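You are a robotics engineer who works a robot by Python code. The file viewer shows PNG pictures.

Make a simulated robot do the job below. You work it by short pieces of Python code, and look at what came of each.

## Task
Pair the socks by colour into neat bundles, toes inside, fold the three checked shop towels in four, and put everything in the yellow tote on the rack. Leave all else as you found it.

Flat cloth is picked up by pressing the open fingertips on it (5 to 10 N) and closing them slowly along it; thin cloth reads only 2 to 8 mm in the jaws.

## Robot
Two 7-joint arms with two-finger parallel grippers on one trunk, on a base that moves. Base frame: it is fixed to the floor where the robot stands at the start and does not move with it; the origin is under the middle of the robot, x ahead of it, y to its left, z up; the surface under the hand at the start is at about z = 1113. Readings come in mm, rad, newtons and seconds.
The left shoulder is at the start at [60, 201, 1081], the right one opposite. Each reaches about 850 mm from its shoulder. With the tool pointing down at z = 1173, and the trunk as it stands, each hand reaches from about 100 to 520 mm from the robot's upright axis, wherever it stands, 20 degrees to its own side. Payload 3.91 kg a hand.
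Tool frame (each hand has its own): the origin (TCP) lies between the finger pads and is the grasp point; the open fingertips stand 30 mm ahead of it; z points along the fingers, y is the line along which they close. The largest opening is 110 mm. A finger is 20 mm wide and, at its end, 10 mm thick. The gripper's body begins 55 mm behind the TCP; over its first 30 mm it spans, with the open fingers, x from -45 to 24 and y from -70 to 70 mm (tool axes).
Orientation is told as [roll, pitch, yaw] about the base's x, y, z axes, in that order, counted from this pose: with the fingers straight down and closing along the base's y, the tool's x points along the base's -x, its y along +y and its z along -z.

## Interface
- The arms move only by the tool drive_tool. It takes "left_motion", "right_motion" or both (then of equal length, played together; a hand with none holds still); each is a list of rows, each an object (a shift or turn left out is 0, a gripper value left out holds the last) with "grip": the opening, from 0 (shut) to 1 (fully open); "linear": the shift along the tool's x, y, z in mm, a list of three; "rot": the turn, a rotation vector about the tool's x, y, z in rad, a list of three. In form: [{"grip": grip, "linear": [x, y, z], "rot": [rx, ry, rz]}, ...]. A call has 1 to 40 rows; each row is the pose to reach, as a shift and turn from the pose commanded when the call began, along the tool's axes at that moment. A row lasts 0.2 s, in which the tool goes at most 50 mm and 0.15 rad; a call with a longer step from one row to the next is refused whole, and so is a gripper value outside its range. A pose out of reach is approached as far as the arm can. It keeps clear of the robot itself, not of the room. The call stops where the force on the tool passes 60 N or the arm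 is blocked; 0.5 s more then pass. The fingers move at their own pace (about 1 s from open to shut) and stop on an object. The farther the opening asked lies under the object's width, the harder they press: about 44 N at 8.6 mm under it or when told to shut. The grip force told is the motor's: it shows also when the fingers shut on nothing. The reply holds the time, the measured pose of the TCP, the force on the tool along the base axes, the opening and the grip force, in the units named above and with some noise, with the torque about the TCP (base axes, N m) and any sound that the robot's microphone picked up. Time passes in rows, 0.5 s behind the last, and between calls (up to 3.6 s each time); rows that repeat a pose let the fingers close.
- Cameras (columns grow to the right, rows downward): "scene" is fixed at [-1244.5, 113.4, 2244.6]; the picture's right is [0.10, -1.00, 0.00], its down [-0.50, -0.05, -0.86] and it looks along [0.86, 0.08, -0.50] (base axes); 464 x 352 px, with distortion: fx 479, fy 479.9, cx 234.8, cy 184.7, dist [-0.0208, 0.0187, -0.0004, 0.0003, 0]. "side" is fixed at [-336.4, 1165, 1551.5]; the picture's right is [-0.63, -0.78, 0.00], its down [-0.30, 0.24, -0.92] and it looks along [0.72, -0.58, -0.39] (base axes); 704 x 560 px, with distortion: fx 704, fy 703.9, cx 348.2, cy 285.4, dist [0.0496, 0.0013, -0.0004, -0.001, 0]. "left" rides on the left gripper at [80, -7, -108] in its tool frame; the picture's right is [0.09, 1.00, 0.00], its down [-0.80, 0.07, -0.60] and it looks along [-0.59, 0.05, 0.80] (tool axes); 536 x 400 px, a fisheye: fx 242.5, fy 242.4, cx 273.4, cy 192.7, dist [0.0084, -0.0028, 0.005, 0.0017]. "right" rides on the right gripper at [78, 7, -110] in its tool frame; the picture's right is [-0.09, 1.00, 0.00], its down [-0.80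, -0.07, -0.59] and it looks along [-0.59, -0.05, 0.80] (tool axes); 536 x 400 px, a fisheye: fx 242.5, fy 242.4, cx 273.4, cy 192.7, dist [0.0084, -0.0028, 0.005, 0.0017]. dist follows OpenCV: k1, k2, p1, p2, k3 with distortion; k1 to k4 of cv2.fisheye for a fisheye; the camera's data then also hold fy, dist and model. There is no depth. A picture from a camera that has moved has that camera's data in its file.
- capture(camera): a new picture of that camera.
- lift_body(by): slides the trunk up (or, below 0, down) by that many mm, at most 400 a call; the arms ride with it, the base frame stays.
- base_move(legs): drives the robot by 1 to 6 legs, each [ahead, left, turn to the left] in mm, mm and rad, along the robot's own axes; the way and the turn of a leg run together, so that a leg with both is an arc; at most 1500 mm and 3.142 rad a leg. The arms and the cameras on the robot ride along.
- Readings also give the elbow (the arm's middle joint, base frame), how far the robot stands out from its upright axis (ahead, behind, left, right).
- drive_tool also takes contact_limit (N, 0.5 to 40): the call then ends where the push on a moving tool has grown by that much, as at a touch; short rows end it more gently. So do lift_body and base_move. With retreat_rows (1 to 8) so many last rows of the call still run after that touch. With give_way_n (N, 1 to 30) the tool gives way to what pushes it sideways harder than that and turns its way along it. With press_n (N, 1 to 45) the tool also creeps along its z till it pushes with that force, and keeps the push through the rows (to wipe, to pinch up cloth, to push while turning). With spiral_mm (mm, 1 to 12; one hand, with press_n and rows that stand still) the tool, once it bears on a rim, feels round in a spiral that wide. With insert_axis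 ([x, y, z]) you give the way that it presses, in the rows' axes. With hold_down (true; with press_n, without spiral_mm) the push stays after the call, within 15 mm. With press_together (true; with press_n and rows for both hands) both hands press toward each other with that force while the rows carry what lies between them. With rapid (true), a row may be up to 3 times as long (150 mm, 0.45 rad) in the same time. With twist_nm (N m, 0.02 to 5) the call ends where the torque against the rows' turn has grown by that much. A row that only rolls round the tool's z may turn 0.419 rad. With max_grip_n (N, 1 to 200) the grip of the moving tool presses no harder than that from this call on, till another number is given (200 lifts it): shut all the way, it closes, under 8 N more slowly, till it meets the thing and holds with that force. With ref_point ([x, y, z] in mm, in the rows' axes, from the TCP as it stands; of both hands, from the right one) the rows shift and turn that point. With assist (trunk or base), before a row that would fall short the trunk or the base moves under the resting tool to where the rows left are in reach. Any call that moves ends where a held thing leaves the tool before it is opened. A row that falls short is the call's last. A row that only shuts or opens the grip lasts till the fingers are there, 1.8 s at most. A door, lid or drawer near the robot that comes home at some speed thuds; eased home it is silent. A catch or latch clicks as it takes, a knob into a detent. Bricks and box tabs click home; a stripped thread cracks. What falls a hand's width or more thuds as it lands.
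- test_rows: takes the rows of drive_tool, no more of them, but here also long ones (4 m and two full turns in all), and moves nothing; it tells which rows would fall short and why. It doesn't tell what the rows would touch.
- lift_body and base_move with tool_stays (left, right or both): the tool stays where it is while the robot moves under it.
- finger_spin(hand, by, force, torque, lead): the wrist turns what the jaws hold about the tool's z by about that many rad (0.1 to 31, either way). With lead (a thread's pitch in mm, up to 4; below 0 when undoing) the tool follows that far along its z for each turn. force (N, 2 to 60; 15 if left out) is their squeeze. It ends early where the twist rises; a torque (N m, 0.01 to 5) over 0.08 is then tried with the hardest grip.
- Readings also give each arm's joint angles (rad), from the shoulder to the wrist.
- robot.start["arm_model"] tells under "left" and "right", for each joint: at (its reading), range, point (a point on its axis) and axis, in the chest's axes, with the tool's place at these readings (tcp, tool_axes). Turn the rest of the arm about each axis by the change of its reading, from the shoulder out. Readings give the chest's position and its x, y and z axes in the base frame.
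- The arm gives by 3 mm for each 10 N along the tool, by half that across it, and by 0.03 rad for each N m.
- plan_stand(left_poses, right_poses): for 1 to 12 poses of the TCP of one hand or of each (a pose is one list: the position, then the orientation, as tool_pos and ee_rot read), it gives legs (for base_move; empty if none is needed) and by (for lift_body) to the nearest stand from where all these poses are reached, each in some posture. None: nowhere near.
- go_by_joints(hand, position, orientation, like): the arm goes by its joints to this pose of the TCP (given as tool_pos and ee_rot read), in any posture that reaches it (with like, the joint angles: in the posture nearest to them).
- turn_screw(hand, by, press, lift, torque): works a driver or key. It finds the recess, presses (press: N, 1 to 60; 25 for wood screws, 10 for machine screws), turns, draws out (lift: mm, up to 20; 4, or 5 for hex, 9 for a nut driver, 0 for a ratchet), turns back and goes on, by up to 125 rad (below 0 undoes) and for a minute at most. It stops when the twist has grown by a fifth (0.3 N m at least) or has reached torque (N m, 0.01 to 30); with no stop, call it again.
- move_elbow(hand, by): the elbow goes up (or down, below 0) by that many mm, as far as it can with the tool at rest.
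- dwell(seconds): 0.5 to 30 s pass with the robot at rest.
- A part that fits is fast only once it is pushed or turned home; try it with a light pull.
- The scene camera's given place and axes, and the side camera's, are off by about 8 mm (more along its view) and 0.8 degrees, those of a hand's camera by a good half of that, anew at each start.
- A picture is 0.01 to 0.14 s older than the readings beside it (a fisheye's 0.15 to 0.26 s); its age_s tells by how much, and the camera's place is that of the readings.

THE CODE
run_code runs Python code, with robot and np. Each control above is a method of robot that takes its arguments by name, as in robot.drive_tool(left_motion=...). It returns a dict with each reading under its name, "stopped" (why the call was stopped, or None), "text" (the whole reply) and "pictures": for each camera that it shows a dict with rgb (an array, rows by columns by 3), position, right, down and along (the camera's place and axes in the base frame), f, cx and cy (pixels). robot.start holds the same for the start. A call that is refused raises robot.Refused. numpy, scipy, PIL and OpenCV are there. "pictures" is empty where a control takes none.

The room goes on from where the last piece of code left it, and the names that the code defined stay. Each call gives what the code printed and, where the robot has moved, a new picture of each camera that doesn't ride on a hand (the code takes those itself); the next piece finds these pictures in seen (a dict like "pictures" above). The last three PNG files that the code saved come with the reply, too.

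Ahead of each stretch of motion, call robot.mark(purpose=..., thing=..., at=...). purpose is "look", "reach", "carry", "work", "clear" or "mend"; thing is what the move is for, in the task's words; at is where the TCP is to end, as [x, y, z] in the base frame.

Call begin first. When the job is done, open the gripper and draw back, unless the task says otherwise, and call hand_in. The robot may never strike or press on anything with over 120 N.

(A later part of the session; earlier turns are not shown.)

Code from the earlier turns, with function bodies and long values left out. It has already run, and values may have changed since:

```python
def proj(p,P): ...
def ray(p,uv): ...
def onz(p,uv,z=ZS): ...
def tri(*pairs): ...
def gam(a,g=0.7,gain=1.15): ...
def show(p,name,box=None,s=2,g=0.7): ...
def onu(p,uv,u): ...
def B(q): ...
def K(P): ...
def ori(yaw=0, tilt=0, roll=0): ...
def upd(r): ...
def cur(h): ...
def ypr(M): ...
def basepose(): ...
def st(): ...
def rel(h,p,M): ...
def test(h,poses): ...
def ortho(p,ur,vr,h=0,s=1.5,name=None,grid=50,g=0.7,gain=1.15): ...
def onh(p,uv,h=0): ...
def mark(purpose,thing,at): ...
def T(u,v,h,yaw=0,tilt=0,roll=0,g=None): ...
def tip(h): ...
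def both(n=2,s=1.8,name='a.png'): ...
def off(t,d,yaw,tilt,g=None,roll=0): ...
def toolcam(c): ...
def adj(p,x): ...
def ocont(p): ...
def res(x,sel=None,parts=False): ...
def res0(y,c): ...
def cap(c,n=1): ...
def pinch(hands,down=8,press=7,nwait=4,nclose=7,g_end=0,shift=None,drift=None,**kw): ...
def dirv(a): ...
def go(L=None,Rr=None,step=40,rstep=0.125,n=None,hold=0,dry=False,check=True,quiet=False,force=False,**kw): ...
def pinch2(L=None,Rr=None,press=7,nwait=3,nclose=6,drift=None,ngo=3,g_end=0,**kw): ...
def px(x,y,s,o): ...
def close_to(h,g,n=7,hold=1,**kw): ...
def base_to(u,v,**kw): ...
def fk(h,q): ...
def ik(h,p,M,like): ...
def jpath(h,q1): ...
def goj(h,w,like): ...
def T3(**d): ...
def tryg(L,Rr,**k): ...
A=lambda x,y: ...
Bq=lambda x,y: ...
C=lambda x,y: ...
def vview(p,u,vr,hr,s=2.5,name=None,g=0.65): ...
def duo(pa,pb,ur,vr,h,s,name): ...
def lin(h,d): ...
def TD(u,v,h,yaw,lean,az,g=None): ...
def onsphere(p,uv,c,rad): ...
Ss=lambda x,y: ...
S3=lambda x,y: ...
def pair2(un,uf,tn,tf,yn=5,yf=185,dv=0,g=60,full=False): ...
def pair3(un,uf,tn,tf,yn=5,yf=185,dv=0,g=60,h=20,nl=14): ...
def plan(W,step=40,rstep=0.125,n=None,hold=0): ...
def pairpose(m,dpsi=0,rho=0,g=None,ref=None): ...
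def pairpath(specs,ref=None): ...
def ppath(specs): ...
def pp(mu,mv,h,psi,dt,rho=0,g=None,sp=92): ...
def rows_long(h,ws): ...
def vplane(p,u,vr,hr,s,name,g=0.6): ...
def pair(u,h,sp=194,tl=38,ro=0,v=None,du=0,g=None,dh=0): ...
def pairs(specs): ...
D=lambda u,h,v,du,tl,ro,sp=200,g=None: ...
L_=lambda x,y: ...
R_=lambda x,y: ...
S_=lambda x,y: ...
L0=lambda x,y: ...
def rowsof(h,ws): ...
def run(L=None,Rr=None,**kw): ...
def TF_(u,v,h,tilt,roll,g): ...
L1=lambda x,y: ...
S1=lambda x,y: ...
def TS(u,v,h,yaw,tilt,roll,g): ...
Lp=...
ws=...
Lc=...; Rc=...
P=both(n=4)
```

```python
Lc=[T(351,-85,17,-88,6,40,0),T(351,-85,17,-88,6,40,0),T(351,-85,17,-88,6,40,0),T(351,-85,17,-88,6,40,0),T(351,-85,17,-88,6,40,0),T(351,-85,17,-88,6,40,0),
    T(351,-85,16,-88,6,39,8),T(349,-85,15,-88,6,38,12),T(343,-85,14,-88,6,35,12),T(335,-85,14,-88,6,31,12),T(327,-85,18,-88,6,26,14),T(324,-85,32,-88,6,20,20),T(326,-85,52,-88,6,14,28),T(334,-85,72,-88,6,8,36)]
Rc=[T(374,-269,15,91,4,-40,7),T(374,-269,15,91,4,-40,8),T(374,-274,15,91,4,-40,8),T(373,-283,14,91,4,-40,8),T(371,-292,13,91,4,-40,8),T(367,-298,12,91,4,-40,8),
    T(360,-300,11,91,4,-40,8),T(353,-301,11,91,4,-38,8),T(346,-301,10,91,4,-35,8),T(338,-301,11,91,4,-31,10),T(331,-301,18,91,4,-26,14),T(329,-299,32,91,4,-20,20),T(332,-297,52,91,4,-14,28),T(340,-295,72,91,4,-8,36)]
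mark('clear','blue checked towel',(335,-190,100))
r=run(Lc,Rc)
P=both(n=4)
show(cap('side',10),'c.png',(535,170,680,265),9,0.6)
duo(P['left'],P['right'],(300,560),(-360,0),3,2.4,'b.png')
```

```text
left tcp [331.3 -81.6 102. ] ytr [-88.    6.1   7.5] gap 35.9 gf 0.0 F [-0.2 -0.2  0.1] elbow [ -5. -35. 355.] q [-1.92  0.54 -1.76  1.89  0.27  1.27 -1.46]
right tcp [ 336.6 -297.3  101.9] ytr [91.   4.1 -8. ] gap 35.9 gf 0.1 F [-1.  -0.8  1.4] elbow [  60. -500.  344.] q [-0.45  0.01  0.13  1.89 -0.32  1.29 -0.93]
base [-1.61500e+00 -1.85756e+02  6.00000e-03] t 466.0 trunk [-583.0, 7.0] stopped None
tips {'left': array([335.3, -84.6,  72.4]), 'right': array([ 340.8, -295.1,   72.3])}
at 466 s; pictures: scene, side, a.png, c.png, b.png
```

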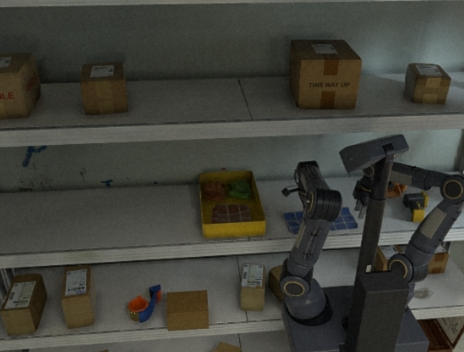

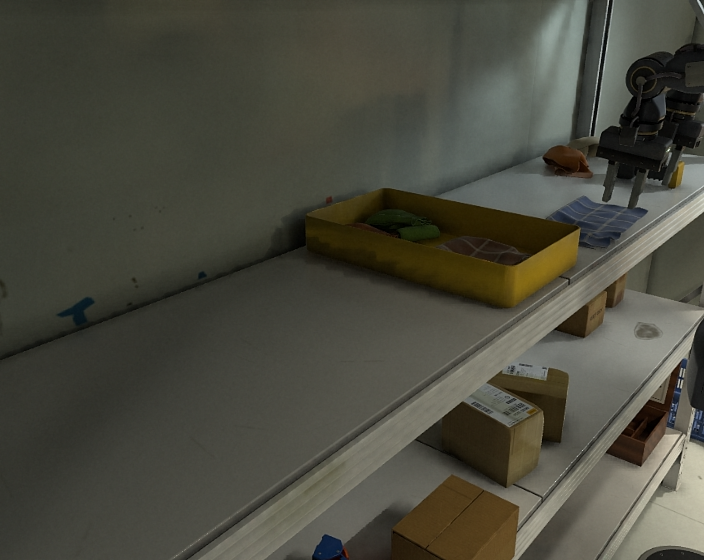

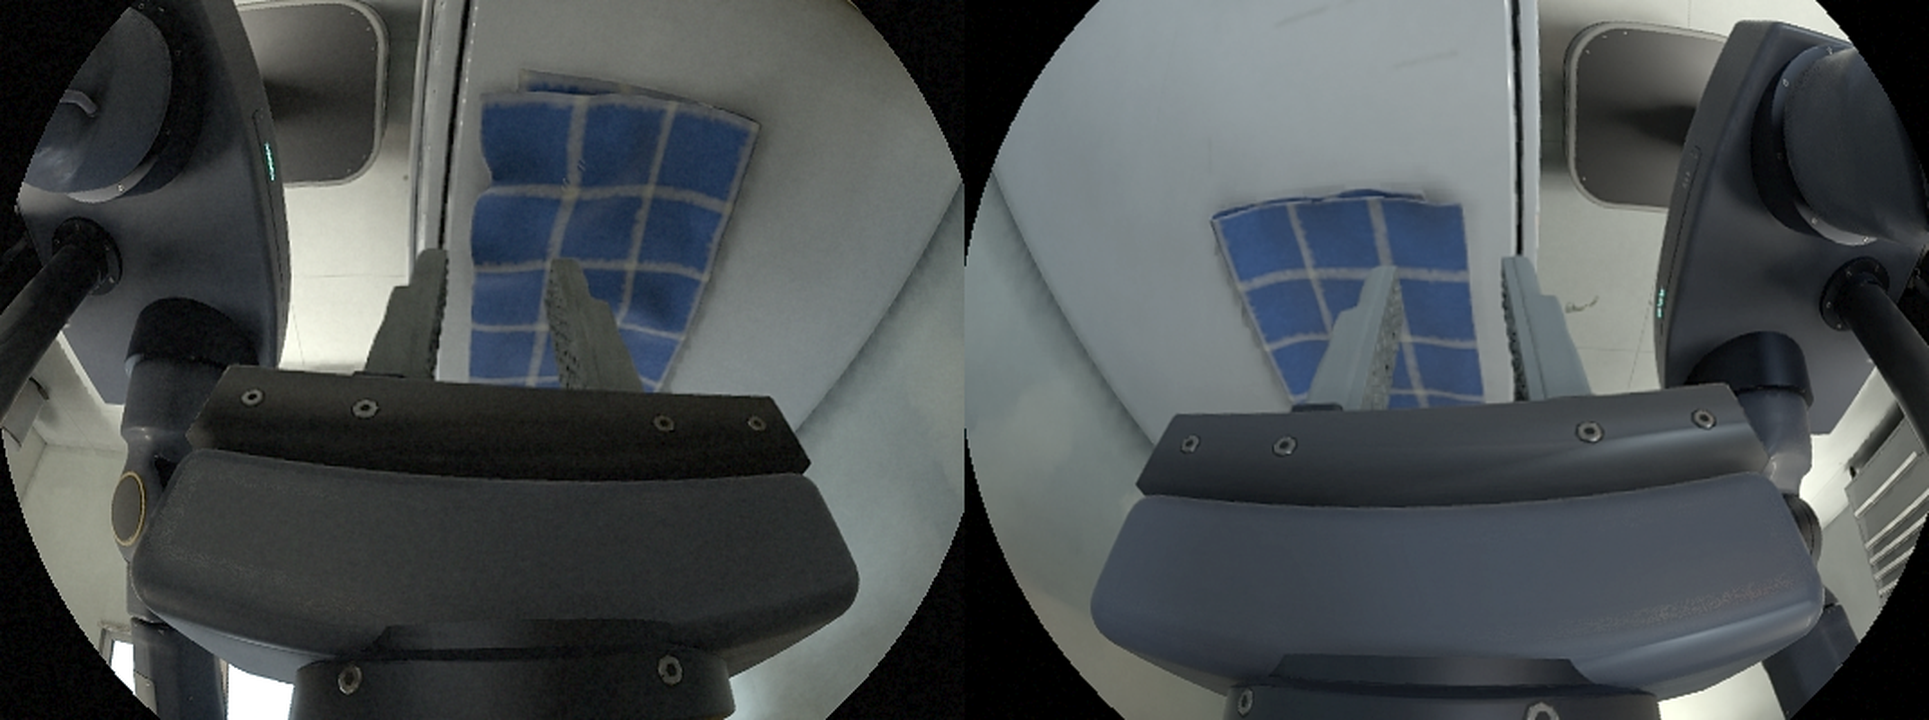

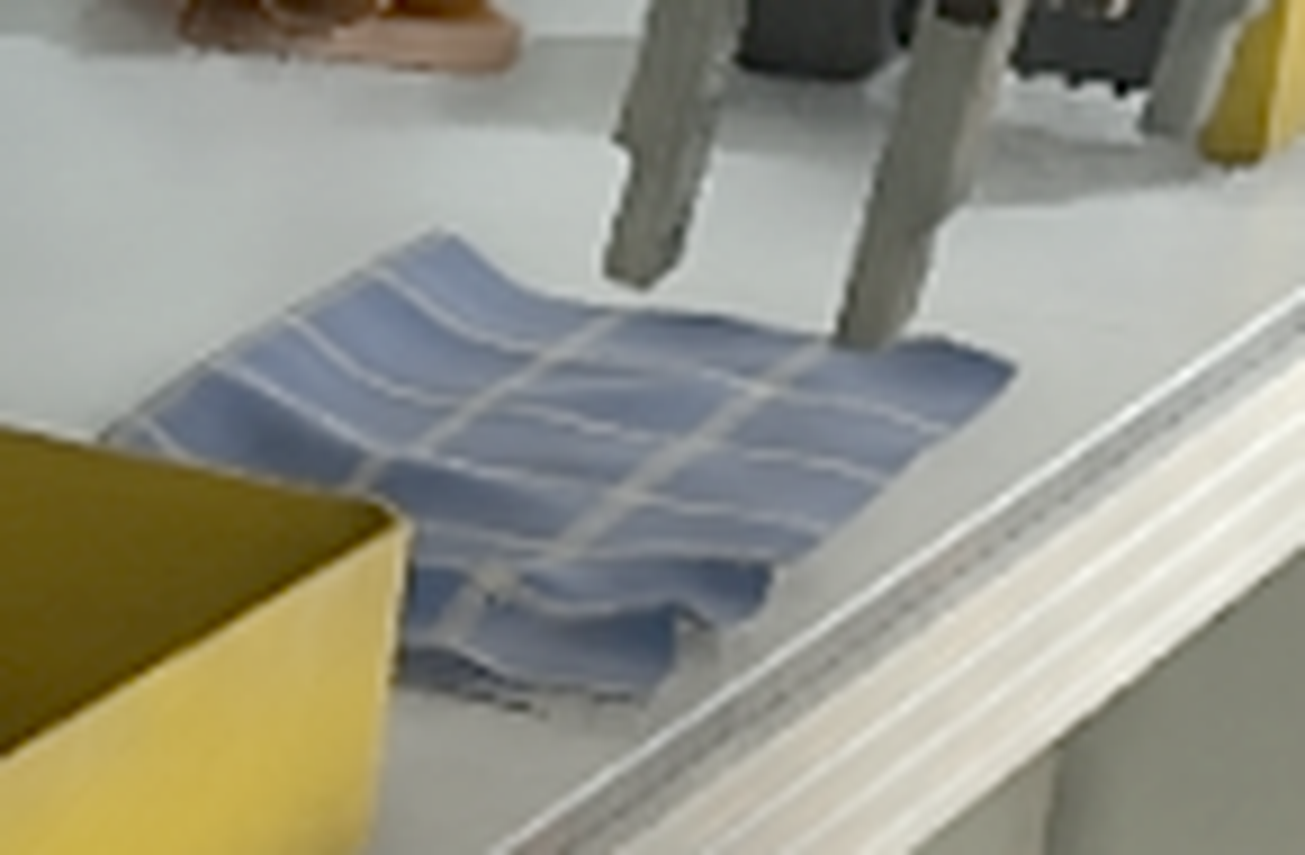

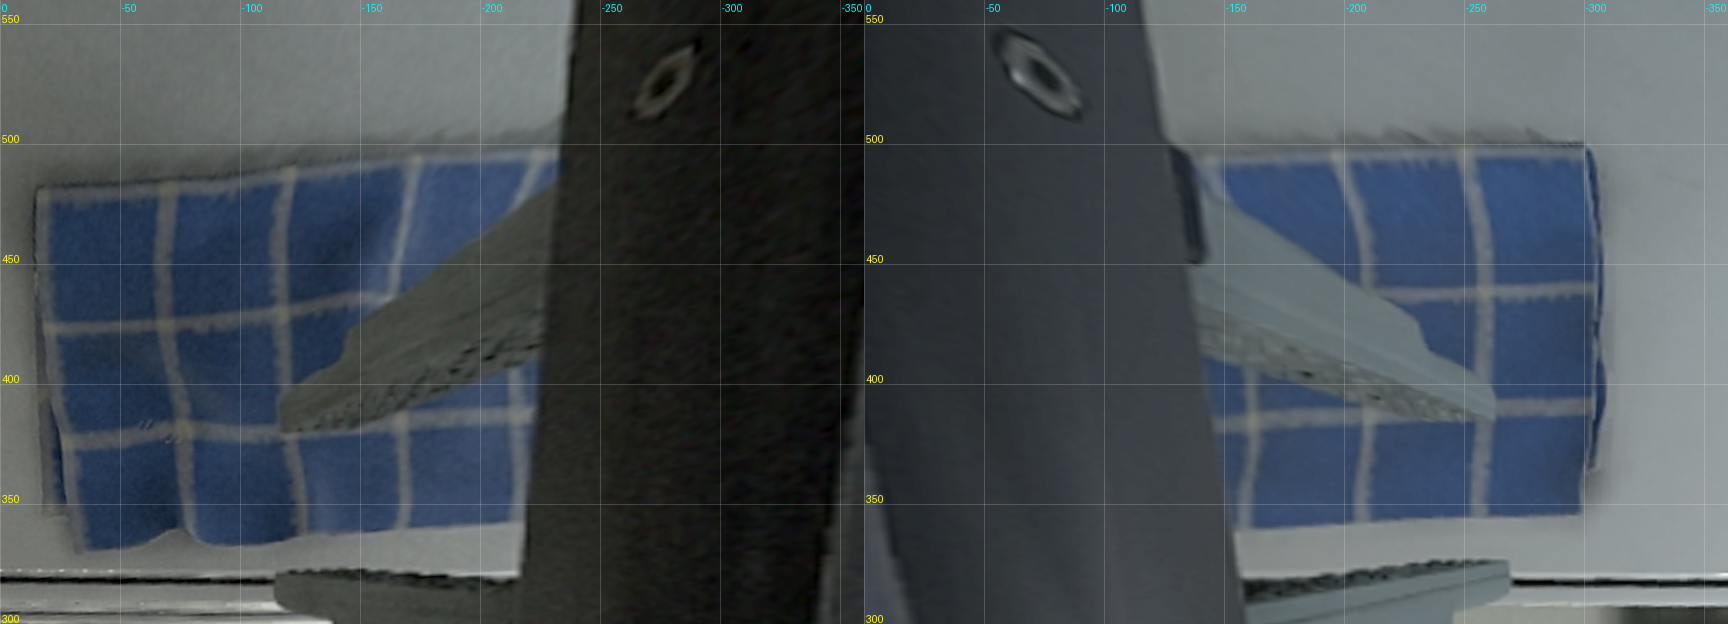

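```python
a,b=pp(421,-160,48,2.5,0,0,60)
Lp=[T(338,-90,76,-58,9,4,44),T(352,-122,68,-18,14,0,54),a]
Rp=[T(415,-282,84,122,5,-3,44),T(482,-220,74,164,7,0,54),b]
print(tryg(Lp,Rp))
mark('reach','blue checked towel',(421,-160,78))
r=go(Lp,Rp)
P=both(n=4)
duo(P['left'],P['right'],(300,560),(-340,20),3,2.4,'b.png')
```

```text
OK
left tcp [ 366.6 -162.6   76.3] ytr [ 3.4 16.4 -0.1] gap 60.1 gf 0.1 F [-0.2  0.4  0.1] elbow [   8. -101.  338.] q [-1.78  0.72 -1.45  1.82  0.31  1.09  0.3 ]
right tcp [ 473.  -157.4   76.1] ytr [-176.7    7.8    0.2] gap 59.8 gf 0.2 F [-1.2 -1.2  2.3] elbow [ 273. -370.  284.] q [-0.44  0.79  0.31  1.06 -0.4   1.66 -2.44]
base [-1.61500e+00 -1.85756e+02  6.00000e-03] t 470.8 trunk [-583.0, 7.0] stopped None
at 471 s; pictures: scene, side, a.png, b.png
```

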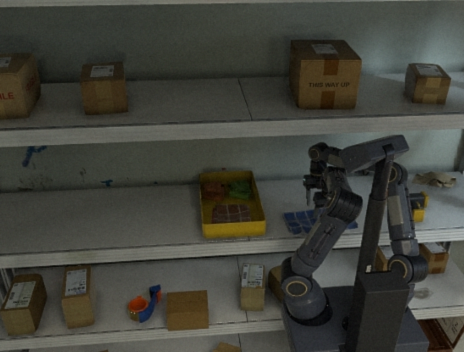

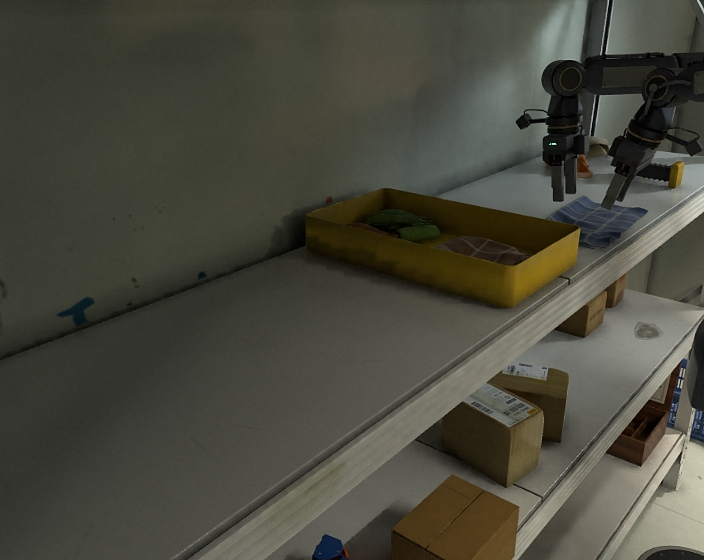

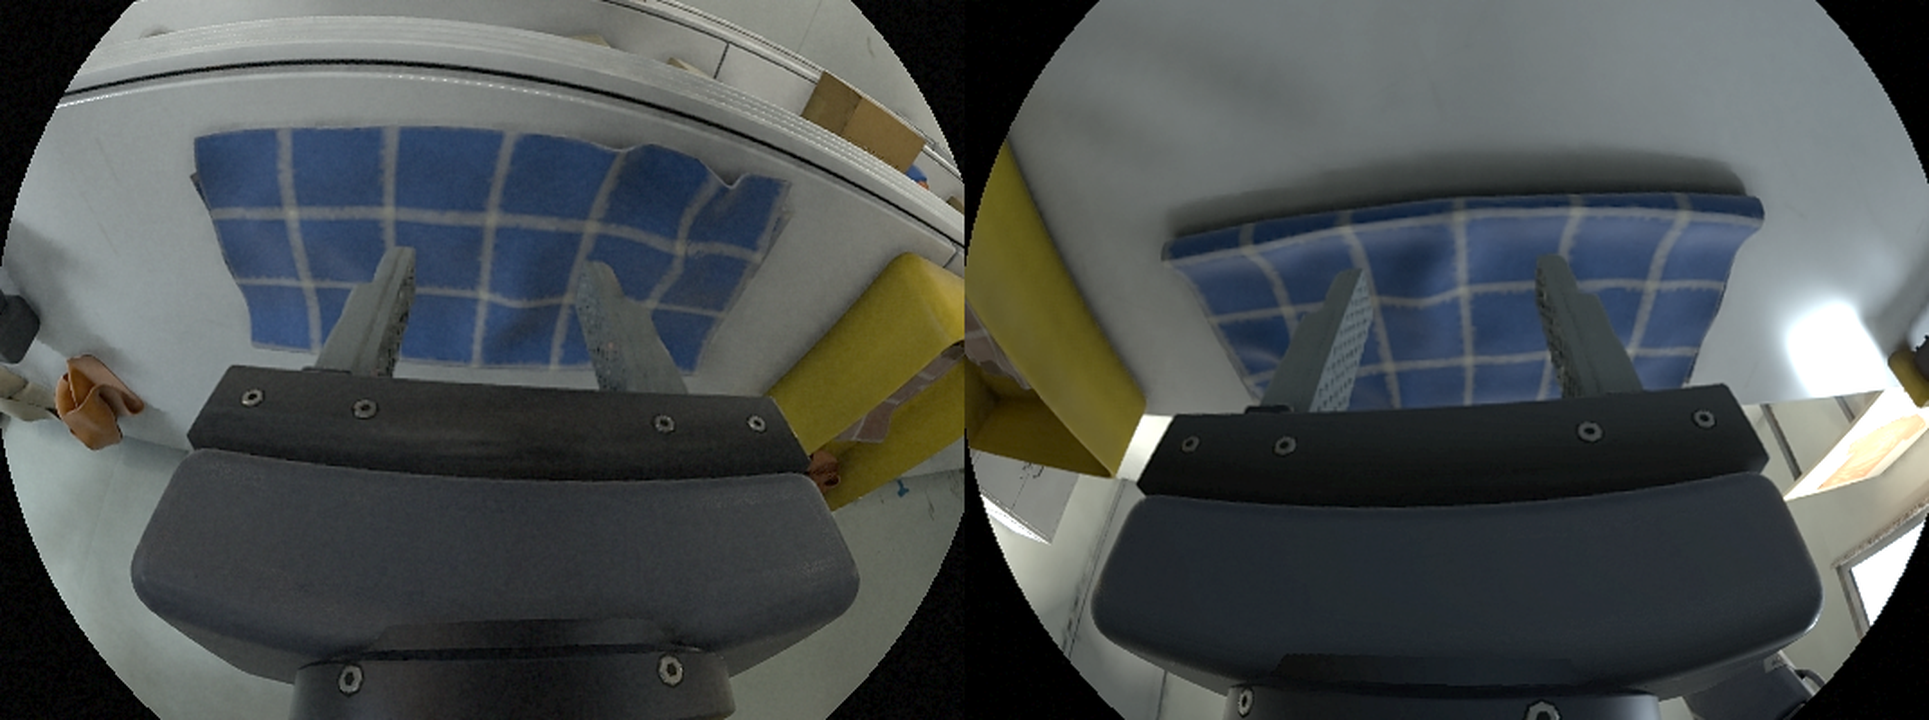

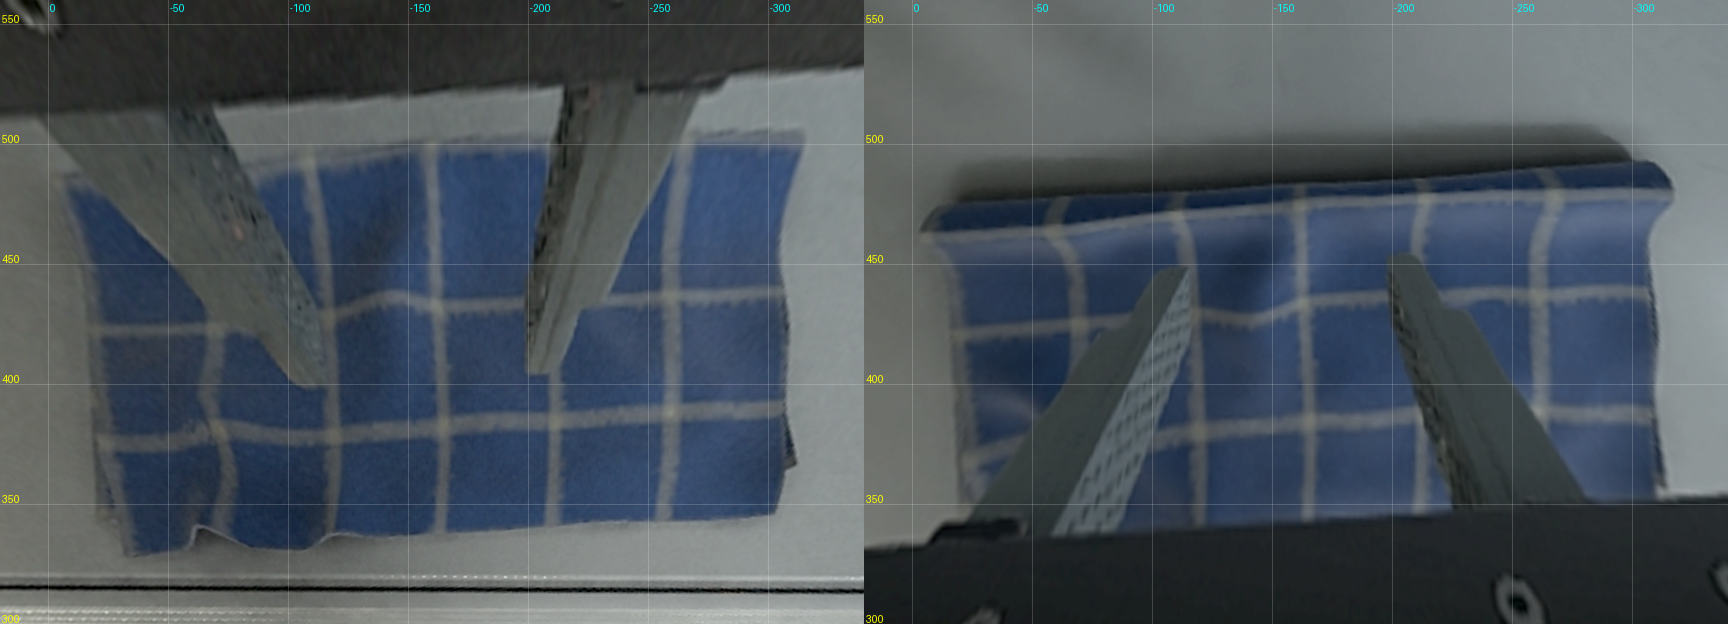

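```python
a,b=pp(419,-161.5,11,2.3,0,0,60,sp=91)
mark('reach','blue checked towel',(419,-161,33))
r=pinch2(L=a,Rr=b,press=10.3,ngo=3,nwait=5,nclose=7)
P=both(n=4)
duo(P['left'],P['right'],(300,560),(-340,20),3,2.4,'b.png')
```

```text
left tcp [ 369.  -162.9   32.9] ytr [ 2.7 16.7 -0.2] gap 3.9 gf 31.1 F [ 1.   1.5 12.9] elbow [  22. -110.  337.] q [-1.72  0.74 -1.36  1.92  0.35  0.94  0.27]
right tcp [ 466.1 -159.4   33. ] ytr [-177.3    8.4   -0.5] gap 2.9 gf 21.7 F [-4.1 -2.  10.1] elbow [ 277. -378.  281.] q [-0.4   0.79  0.31  1.2  -0.4   1.53 -2.41]
base [-1.61500e+00 -1.85756e+02  6.00000e-03] t 482.1 trunk [-583.0, 7.0] stopped None
tips {'left_motion': array([ 377.6, -162.6,    4.2]), 'right_motion': array([ 461.7, -159.3,    3.3])}
at 482 s; pictures: scene, side, a.png, b.png
```

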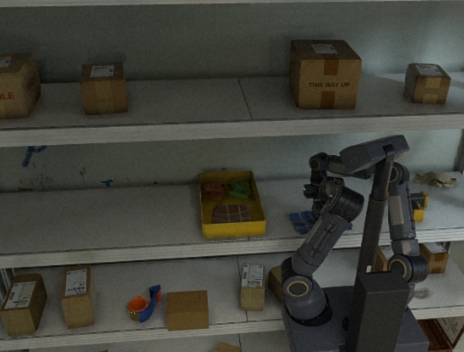

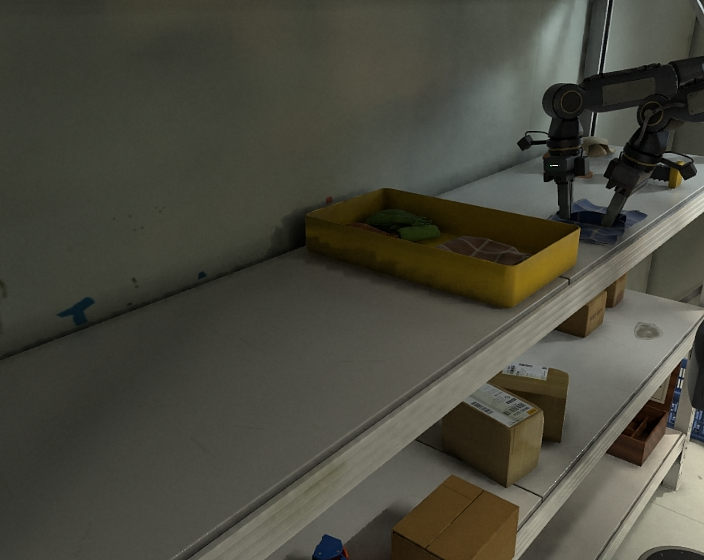

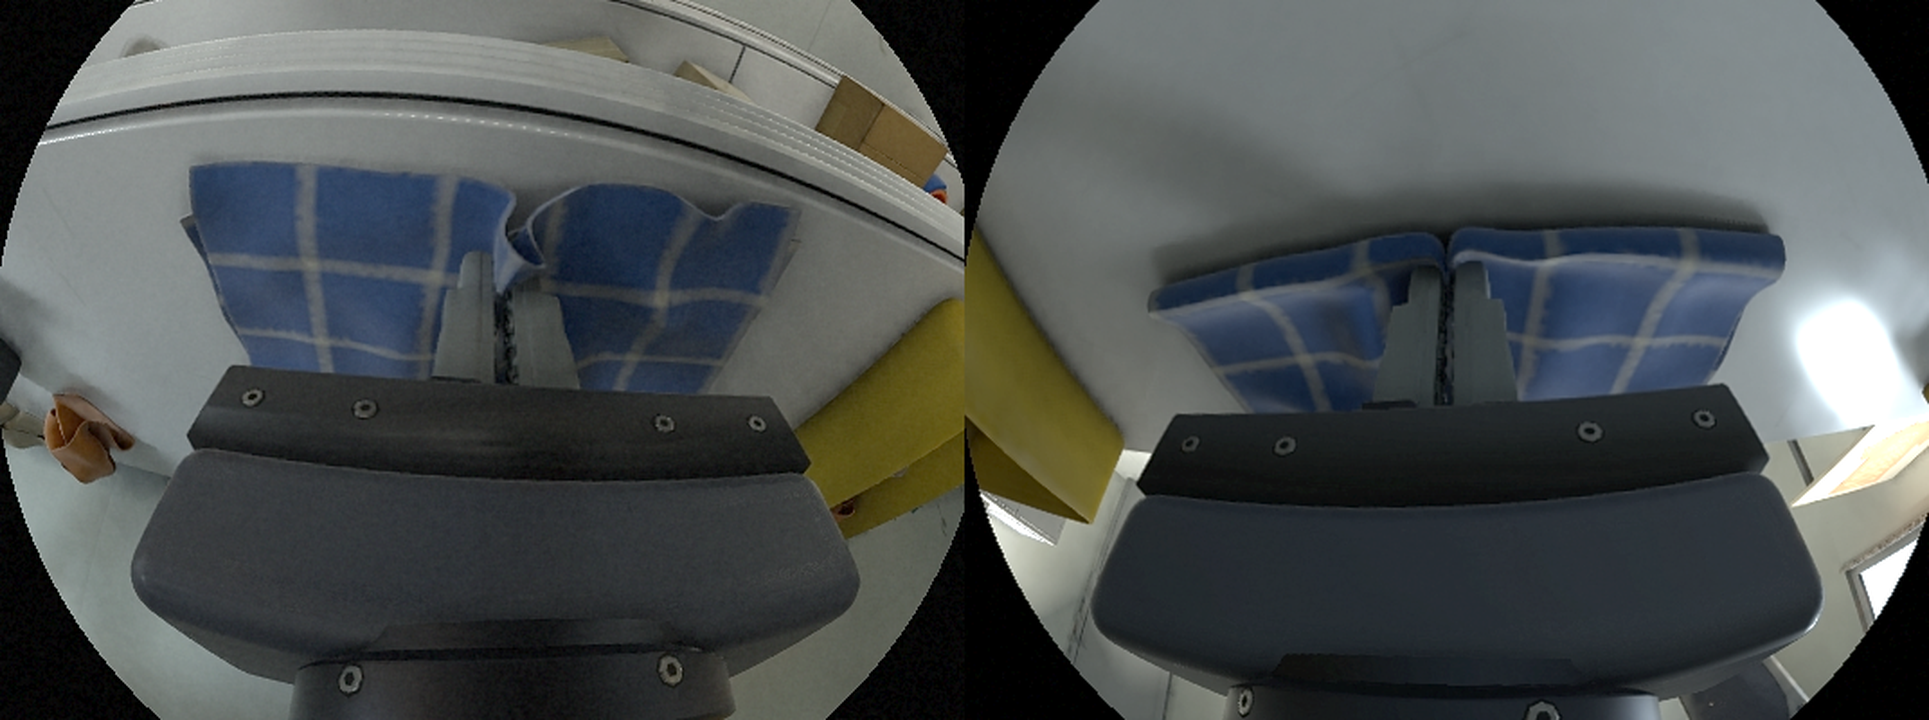

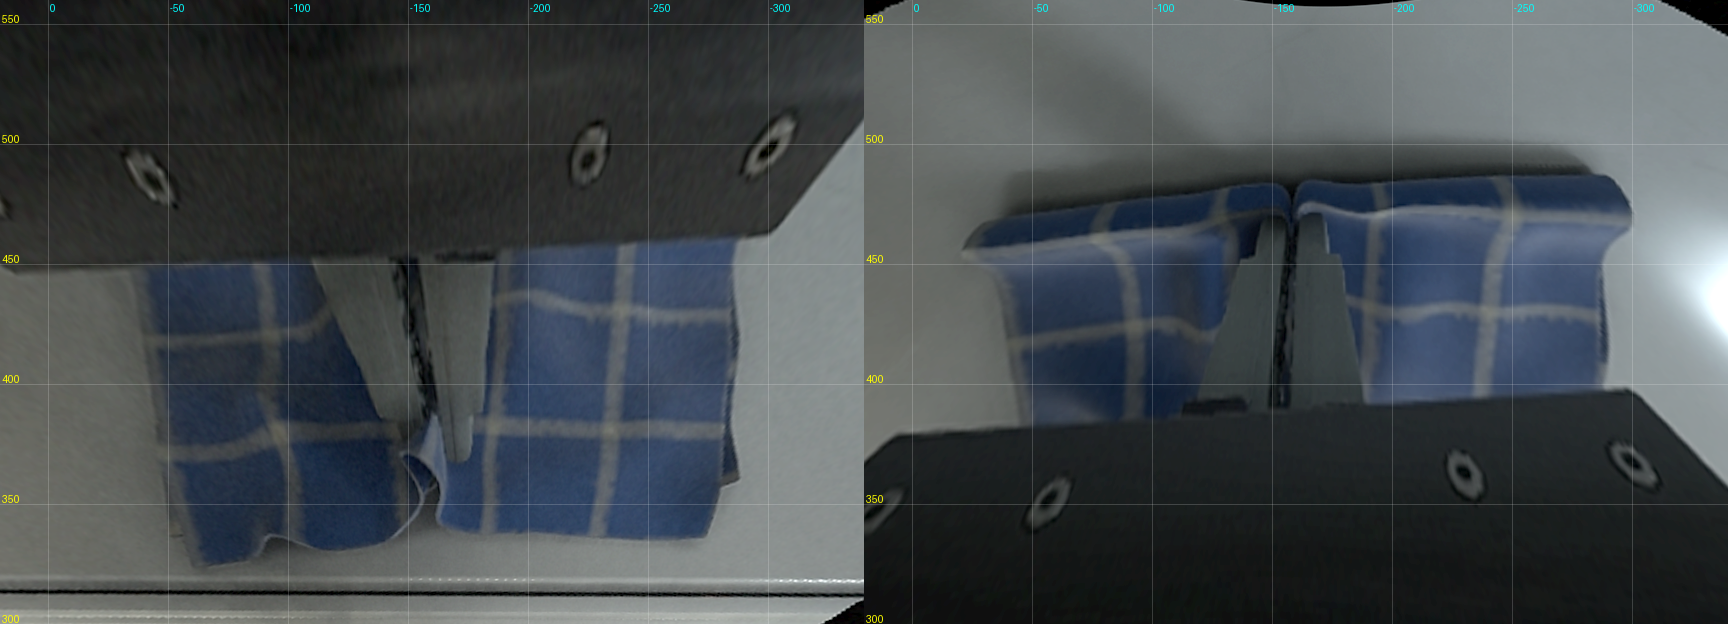

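```python
def ppath2(specs,sp=85):
    P=[pp(*s,sp=sp) for s in specs]; return [a for a,b in P],[b for a,b in P]
specs=[(420,-161,30,2.3,1.5),(424,-161,70,2,4),(440,-162,110,0,5),(463,-165,137,-3,5)]
print(tryg(*ppath2(specs),step=22))
rel=[(465,-135,118,-4,4,-5),(465,-105,92,-5,3,-10),(465,-85,70,-5,2,-15),(465,-75,55,-5,2,-16)]
print('later',tryg(*ppath2(specs+rel),step=30))
mark('work','blue checked towel',(463,-165,167))
r=go(*ppath2(specs),step=22,hold=1)
```

```text
OK
later right hand would fall short: row 10, 11, 12, 13 (row 10: joint 6 at its end (1 is at the shoulder); short by 9.0 mm and 0.017 rad;
left tcp [ 409.8 -162.8  159.2] ytr [-2.9 20.8 -0.1] gap 3.9 gf 30.3 F [-0.3  0.2 -0.5] elbow [ 32. -84. 347.] q [-1.68  0.66 -1.43  1.55  0.24  1.23  0.2 ]
right tcp [ 506.8 -166.8  168.1] ytr [176.9   2.9   0.4] gap 2.9 gf 20.8 F [-1.8 -0.7  2. ] elbow [ 275. -343.  279.] q [-0.52  0.85  0.29  0.65 -0.47  1.92 -2.44]
base [-1.61500e+00 -1.85756e+02  6.00000e-03] t 484.4 trunk [-583.0, 7.0] stopped None
at 485 s; pictures: scene, side
```

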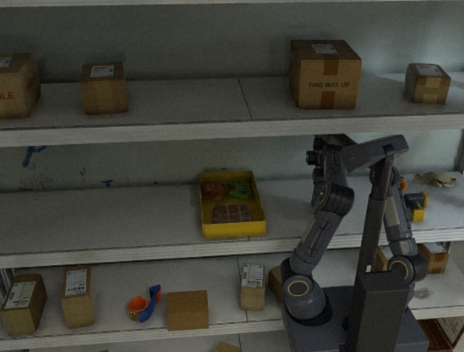

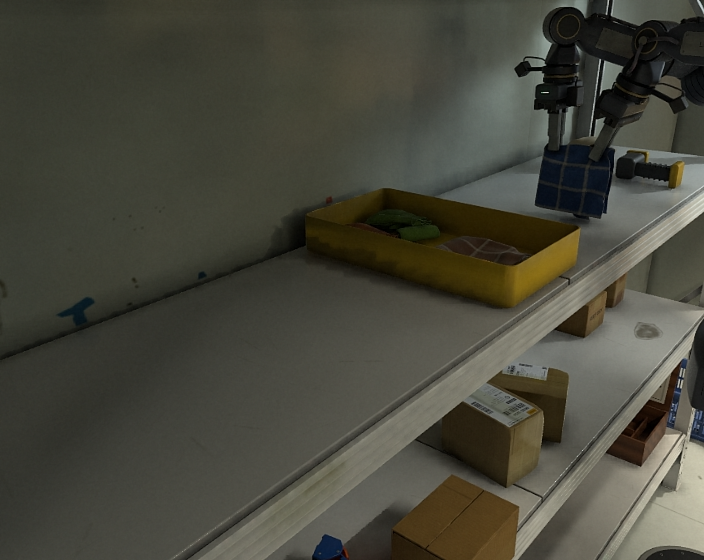

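```python
P=both(n=4)
show(cap('side',10),'c.png',(500,120,680,260),7,0.6)
show(cap('scene',10),'b.png',(270,160,390,250),9,0.6)
st()
```

```text
left tcp [ 409.8 -162.8  159.2] ytr [-2.9 20.8 -0.1] gap 3.9 gf 30.3 F [-0.3  0.2 -0.5] elbow [ 32. -84. 347.] q [-1.68  0.66 -1.43  1.55  0.24  1.23  0.2 ]
right tcp [ 506.8 -166.8  168.1] ytr [176.9   2.9   0.4] gap 2.9 gf 20.8 F [-1.8 -0.7  2. ] elbow [ 275. -343.  279.] q [-0.52  0.85  0.29  0.65 -0.47  1.92 -2.44]
base [-1.61500e+00 -1.85756e+02  6.00000e-03] t 484.4 trunk [-583.0, 7.0] stopped None
at 486 s; pictures: a.png, c.png, b.png
```

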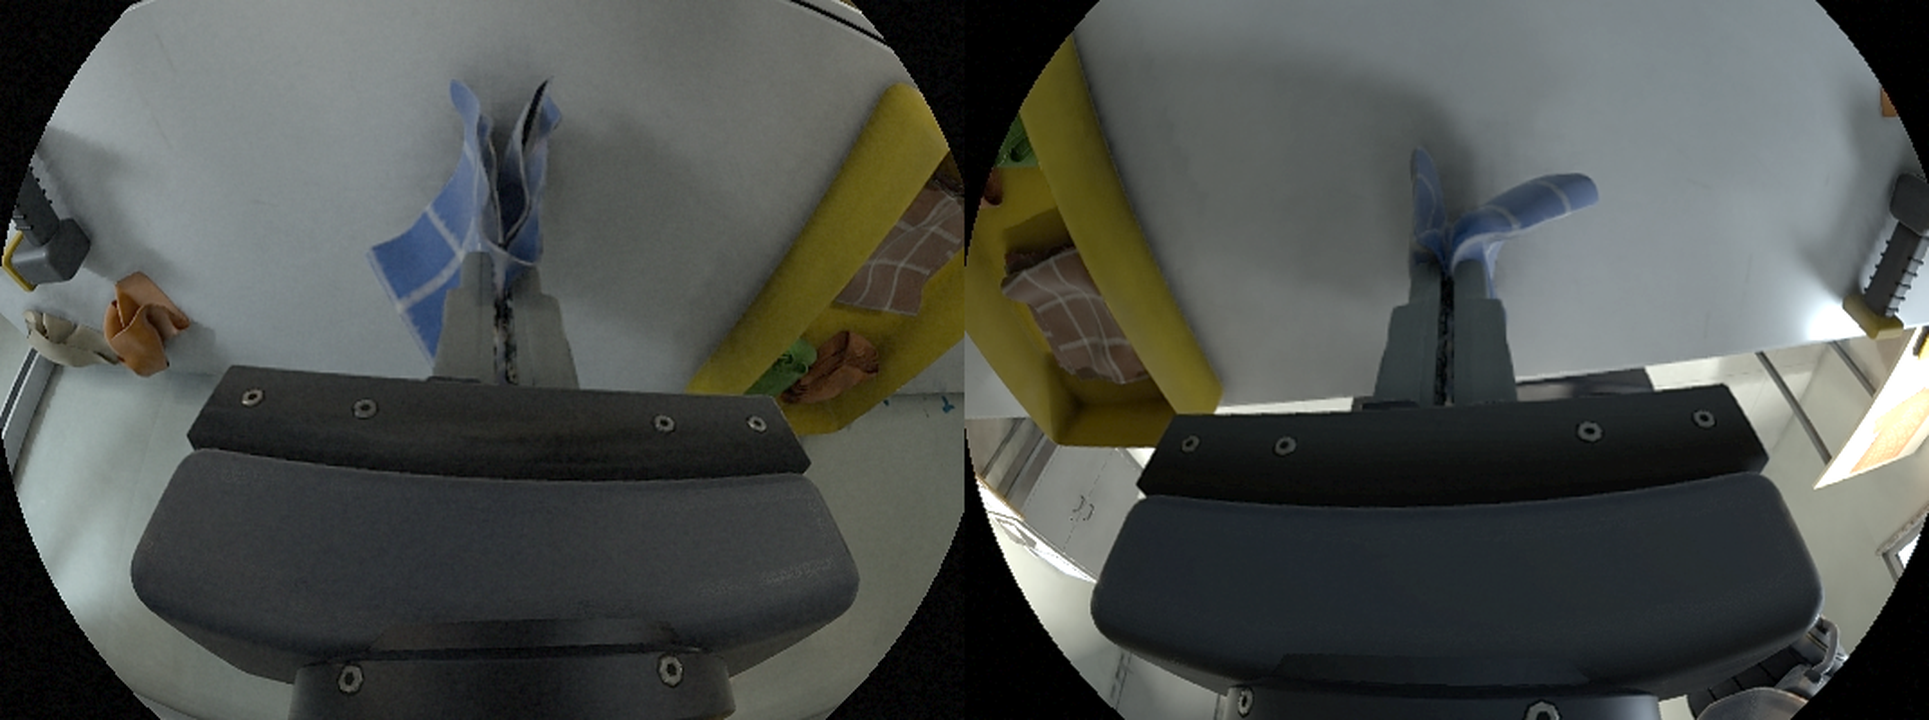

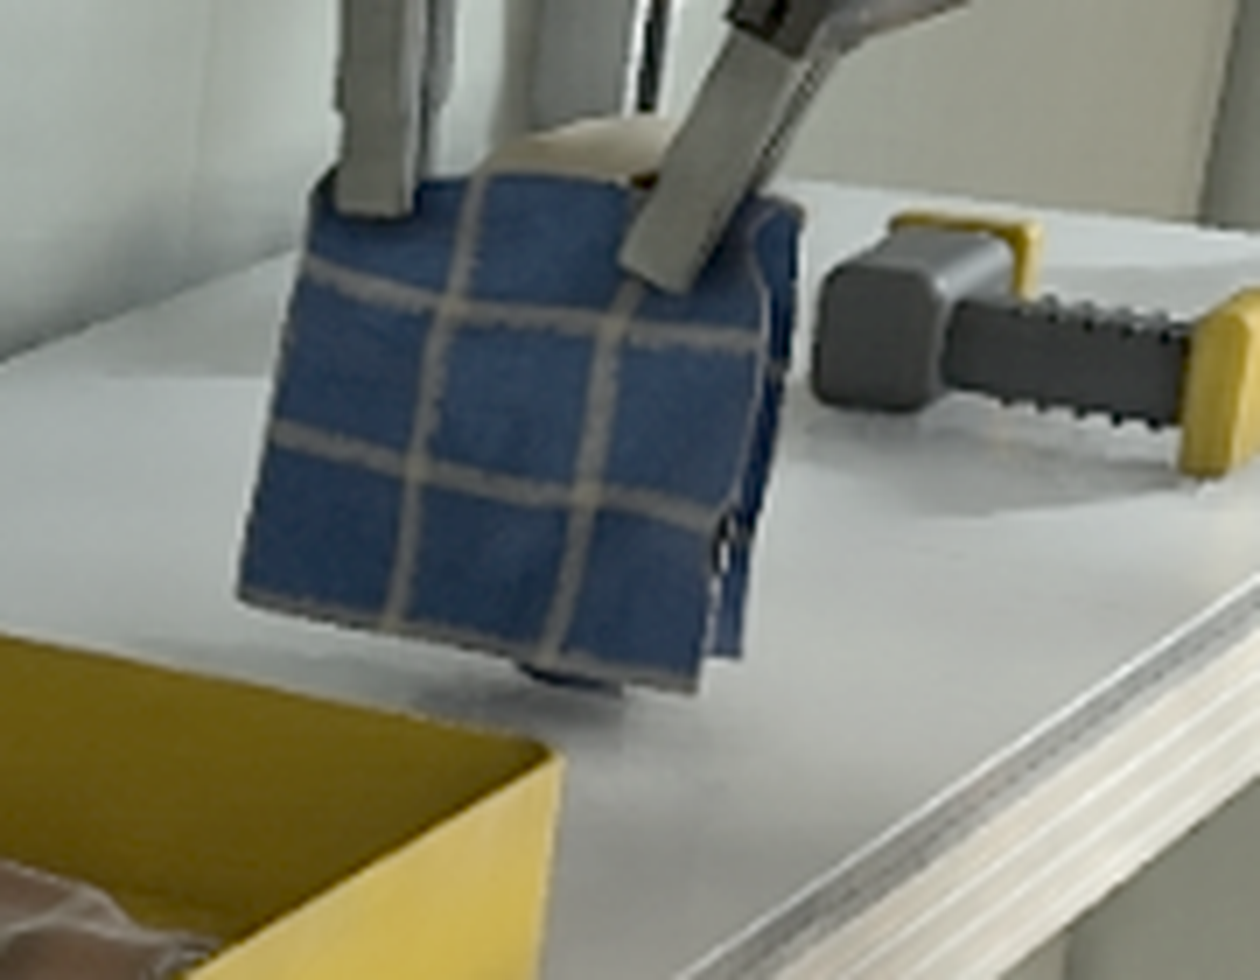

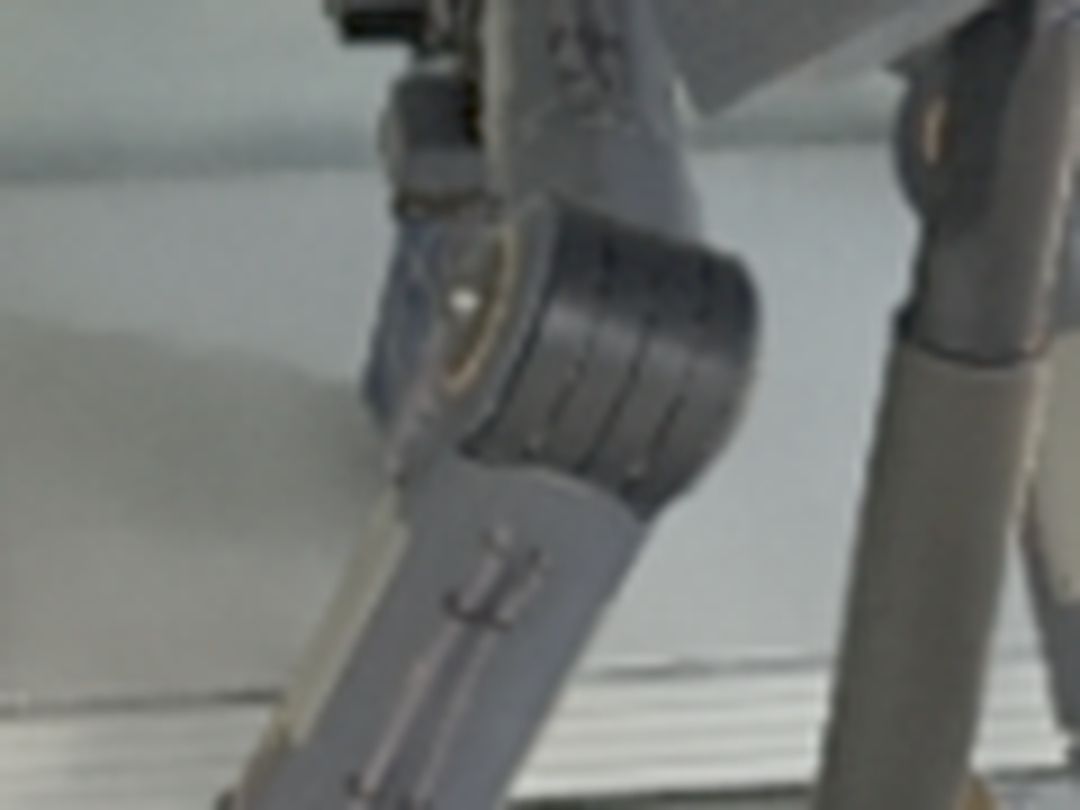

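```python
for dt,rho,mu in ((2,-16,465),(6,-16,465),(6,-10,465),(8,-14,462),(4,-8,460)):
    rel=[(mu,-138,120,-4,max(dt,5),rho*0.3),(mu,-110,95,-5,dt,rho*0.6),(mu,-92,74,-5,dt,rho*0.9),(mu,-84,60,-5,dt,rho),(mu,-70,80,-5,dt,rho*0.8),(mu,-80,115,-5,dt,0)]
    print(dt,rho,mu,tryg(*ppath2(rel),step=30))
print(robot.start['arm_model']['right']['range'])
```

```text
2 -16 465 right hand would fall short: row 4, 5, 6, 7, 8, 9 (row 4: joint 6 at its end (1 is at the shoulder); short by 15.0 mm and 0.035 ra
6 -16 465 right hand would fall short: row 6, 7, 8 (row 6: joint 6 at its end (1 is at the shoulder); short by 12.0 mm and 0.035 rad; no cle
6 -10 465 OK
8 -14 462 OK
4 -8 460 OK
[[-2.25147, 2.25147], [-1.46608, 2.05949], [-2.56563, 2.56563], [0.03491, 2.6529], [-2.86234, 2.86234], [-2.00713, 2.00713], [-3.00197, 3.00197]]
at 486 s; pictures: scene, side
```

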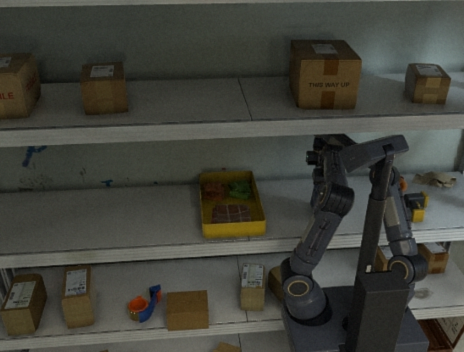

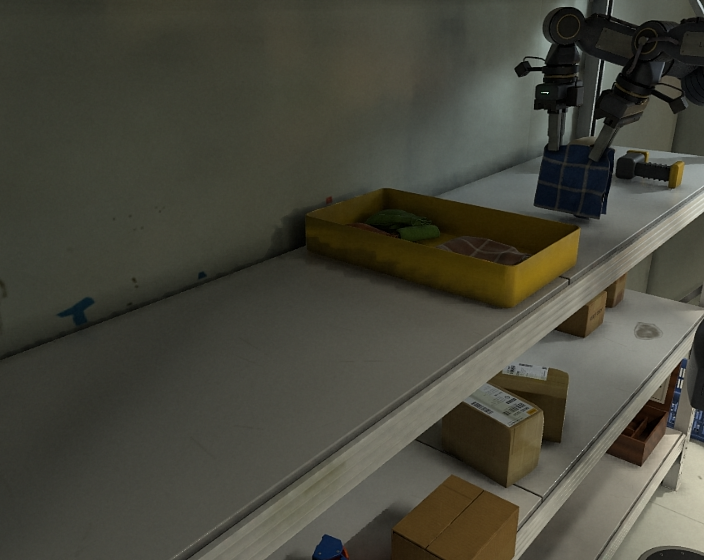

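```python
mark('carry','blue checked towel',(463,180,167))
r=base_to(-2,160)
st()
```

```text
base [-4.37900e+00  1.60552e+02  5.00000e-03] None
left tcp [410.2 180.1 159. ] ytr [-2.9 20.8  0.2] gap 3.9 gf 30.4 F [ 0.7  0.  -0.4] elbow [ 33. 258. 347.] q [-1.68  0.66 -1.43  1.55  0.24  1.23  0.2 ]
right tcp [507.8 176.4 168. ] ytr [176.9   2.9   0.3] gap 2.9 gf 20.9 F [-2.  -0.8  2.3] elbow [277.   0. 279.] q [-0.52  0.85  0.29  0.65 -0.47  1.92 -2.44]
base [-4.37900e+00  1.60552e+02  5.00000e-03] t 488.9 trunk [-583.0, 7.0] stopped None
at 489 s; pictures: scene, side
```

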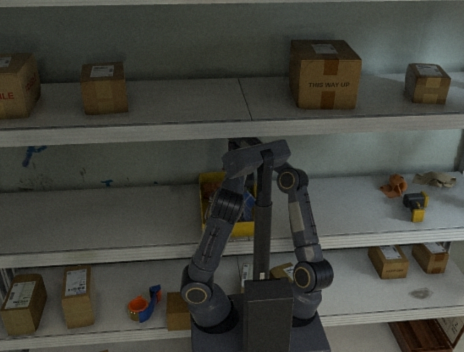

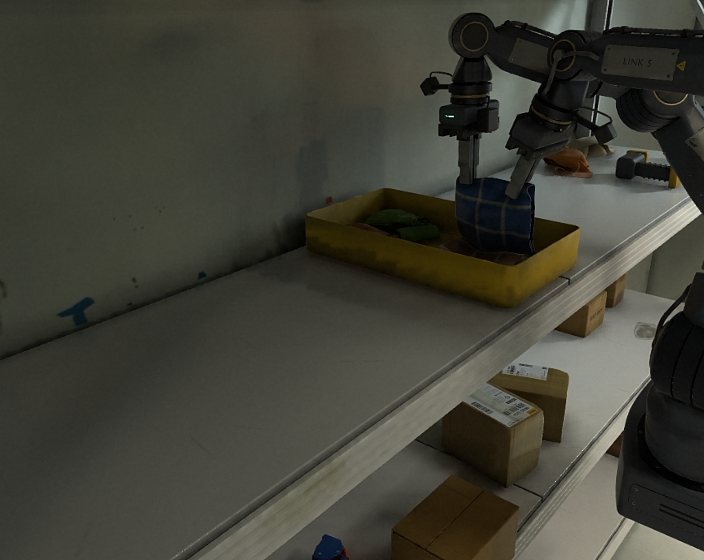

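```python
P=both(n=4)
show(cap('side',10),'c.png',(380,120,620,310),5,0.6)
duo(P['left'],P['right'],(330,600),(40,340),40,2.6,'b.png')
print(tip('left'),tip('right'))
```

```text
[420.88755184 179.6979027  130.95515063] [506.27461511 176.30556266 138.03938106]
at 491 s; pictures: a.png, c.png, b.png
```

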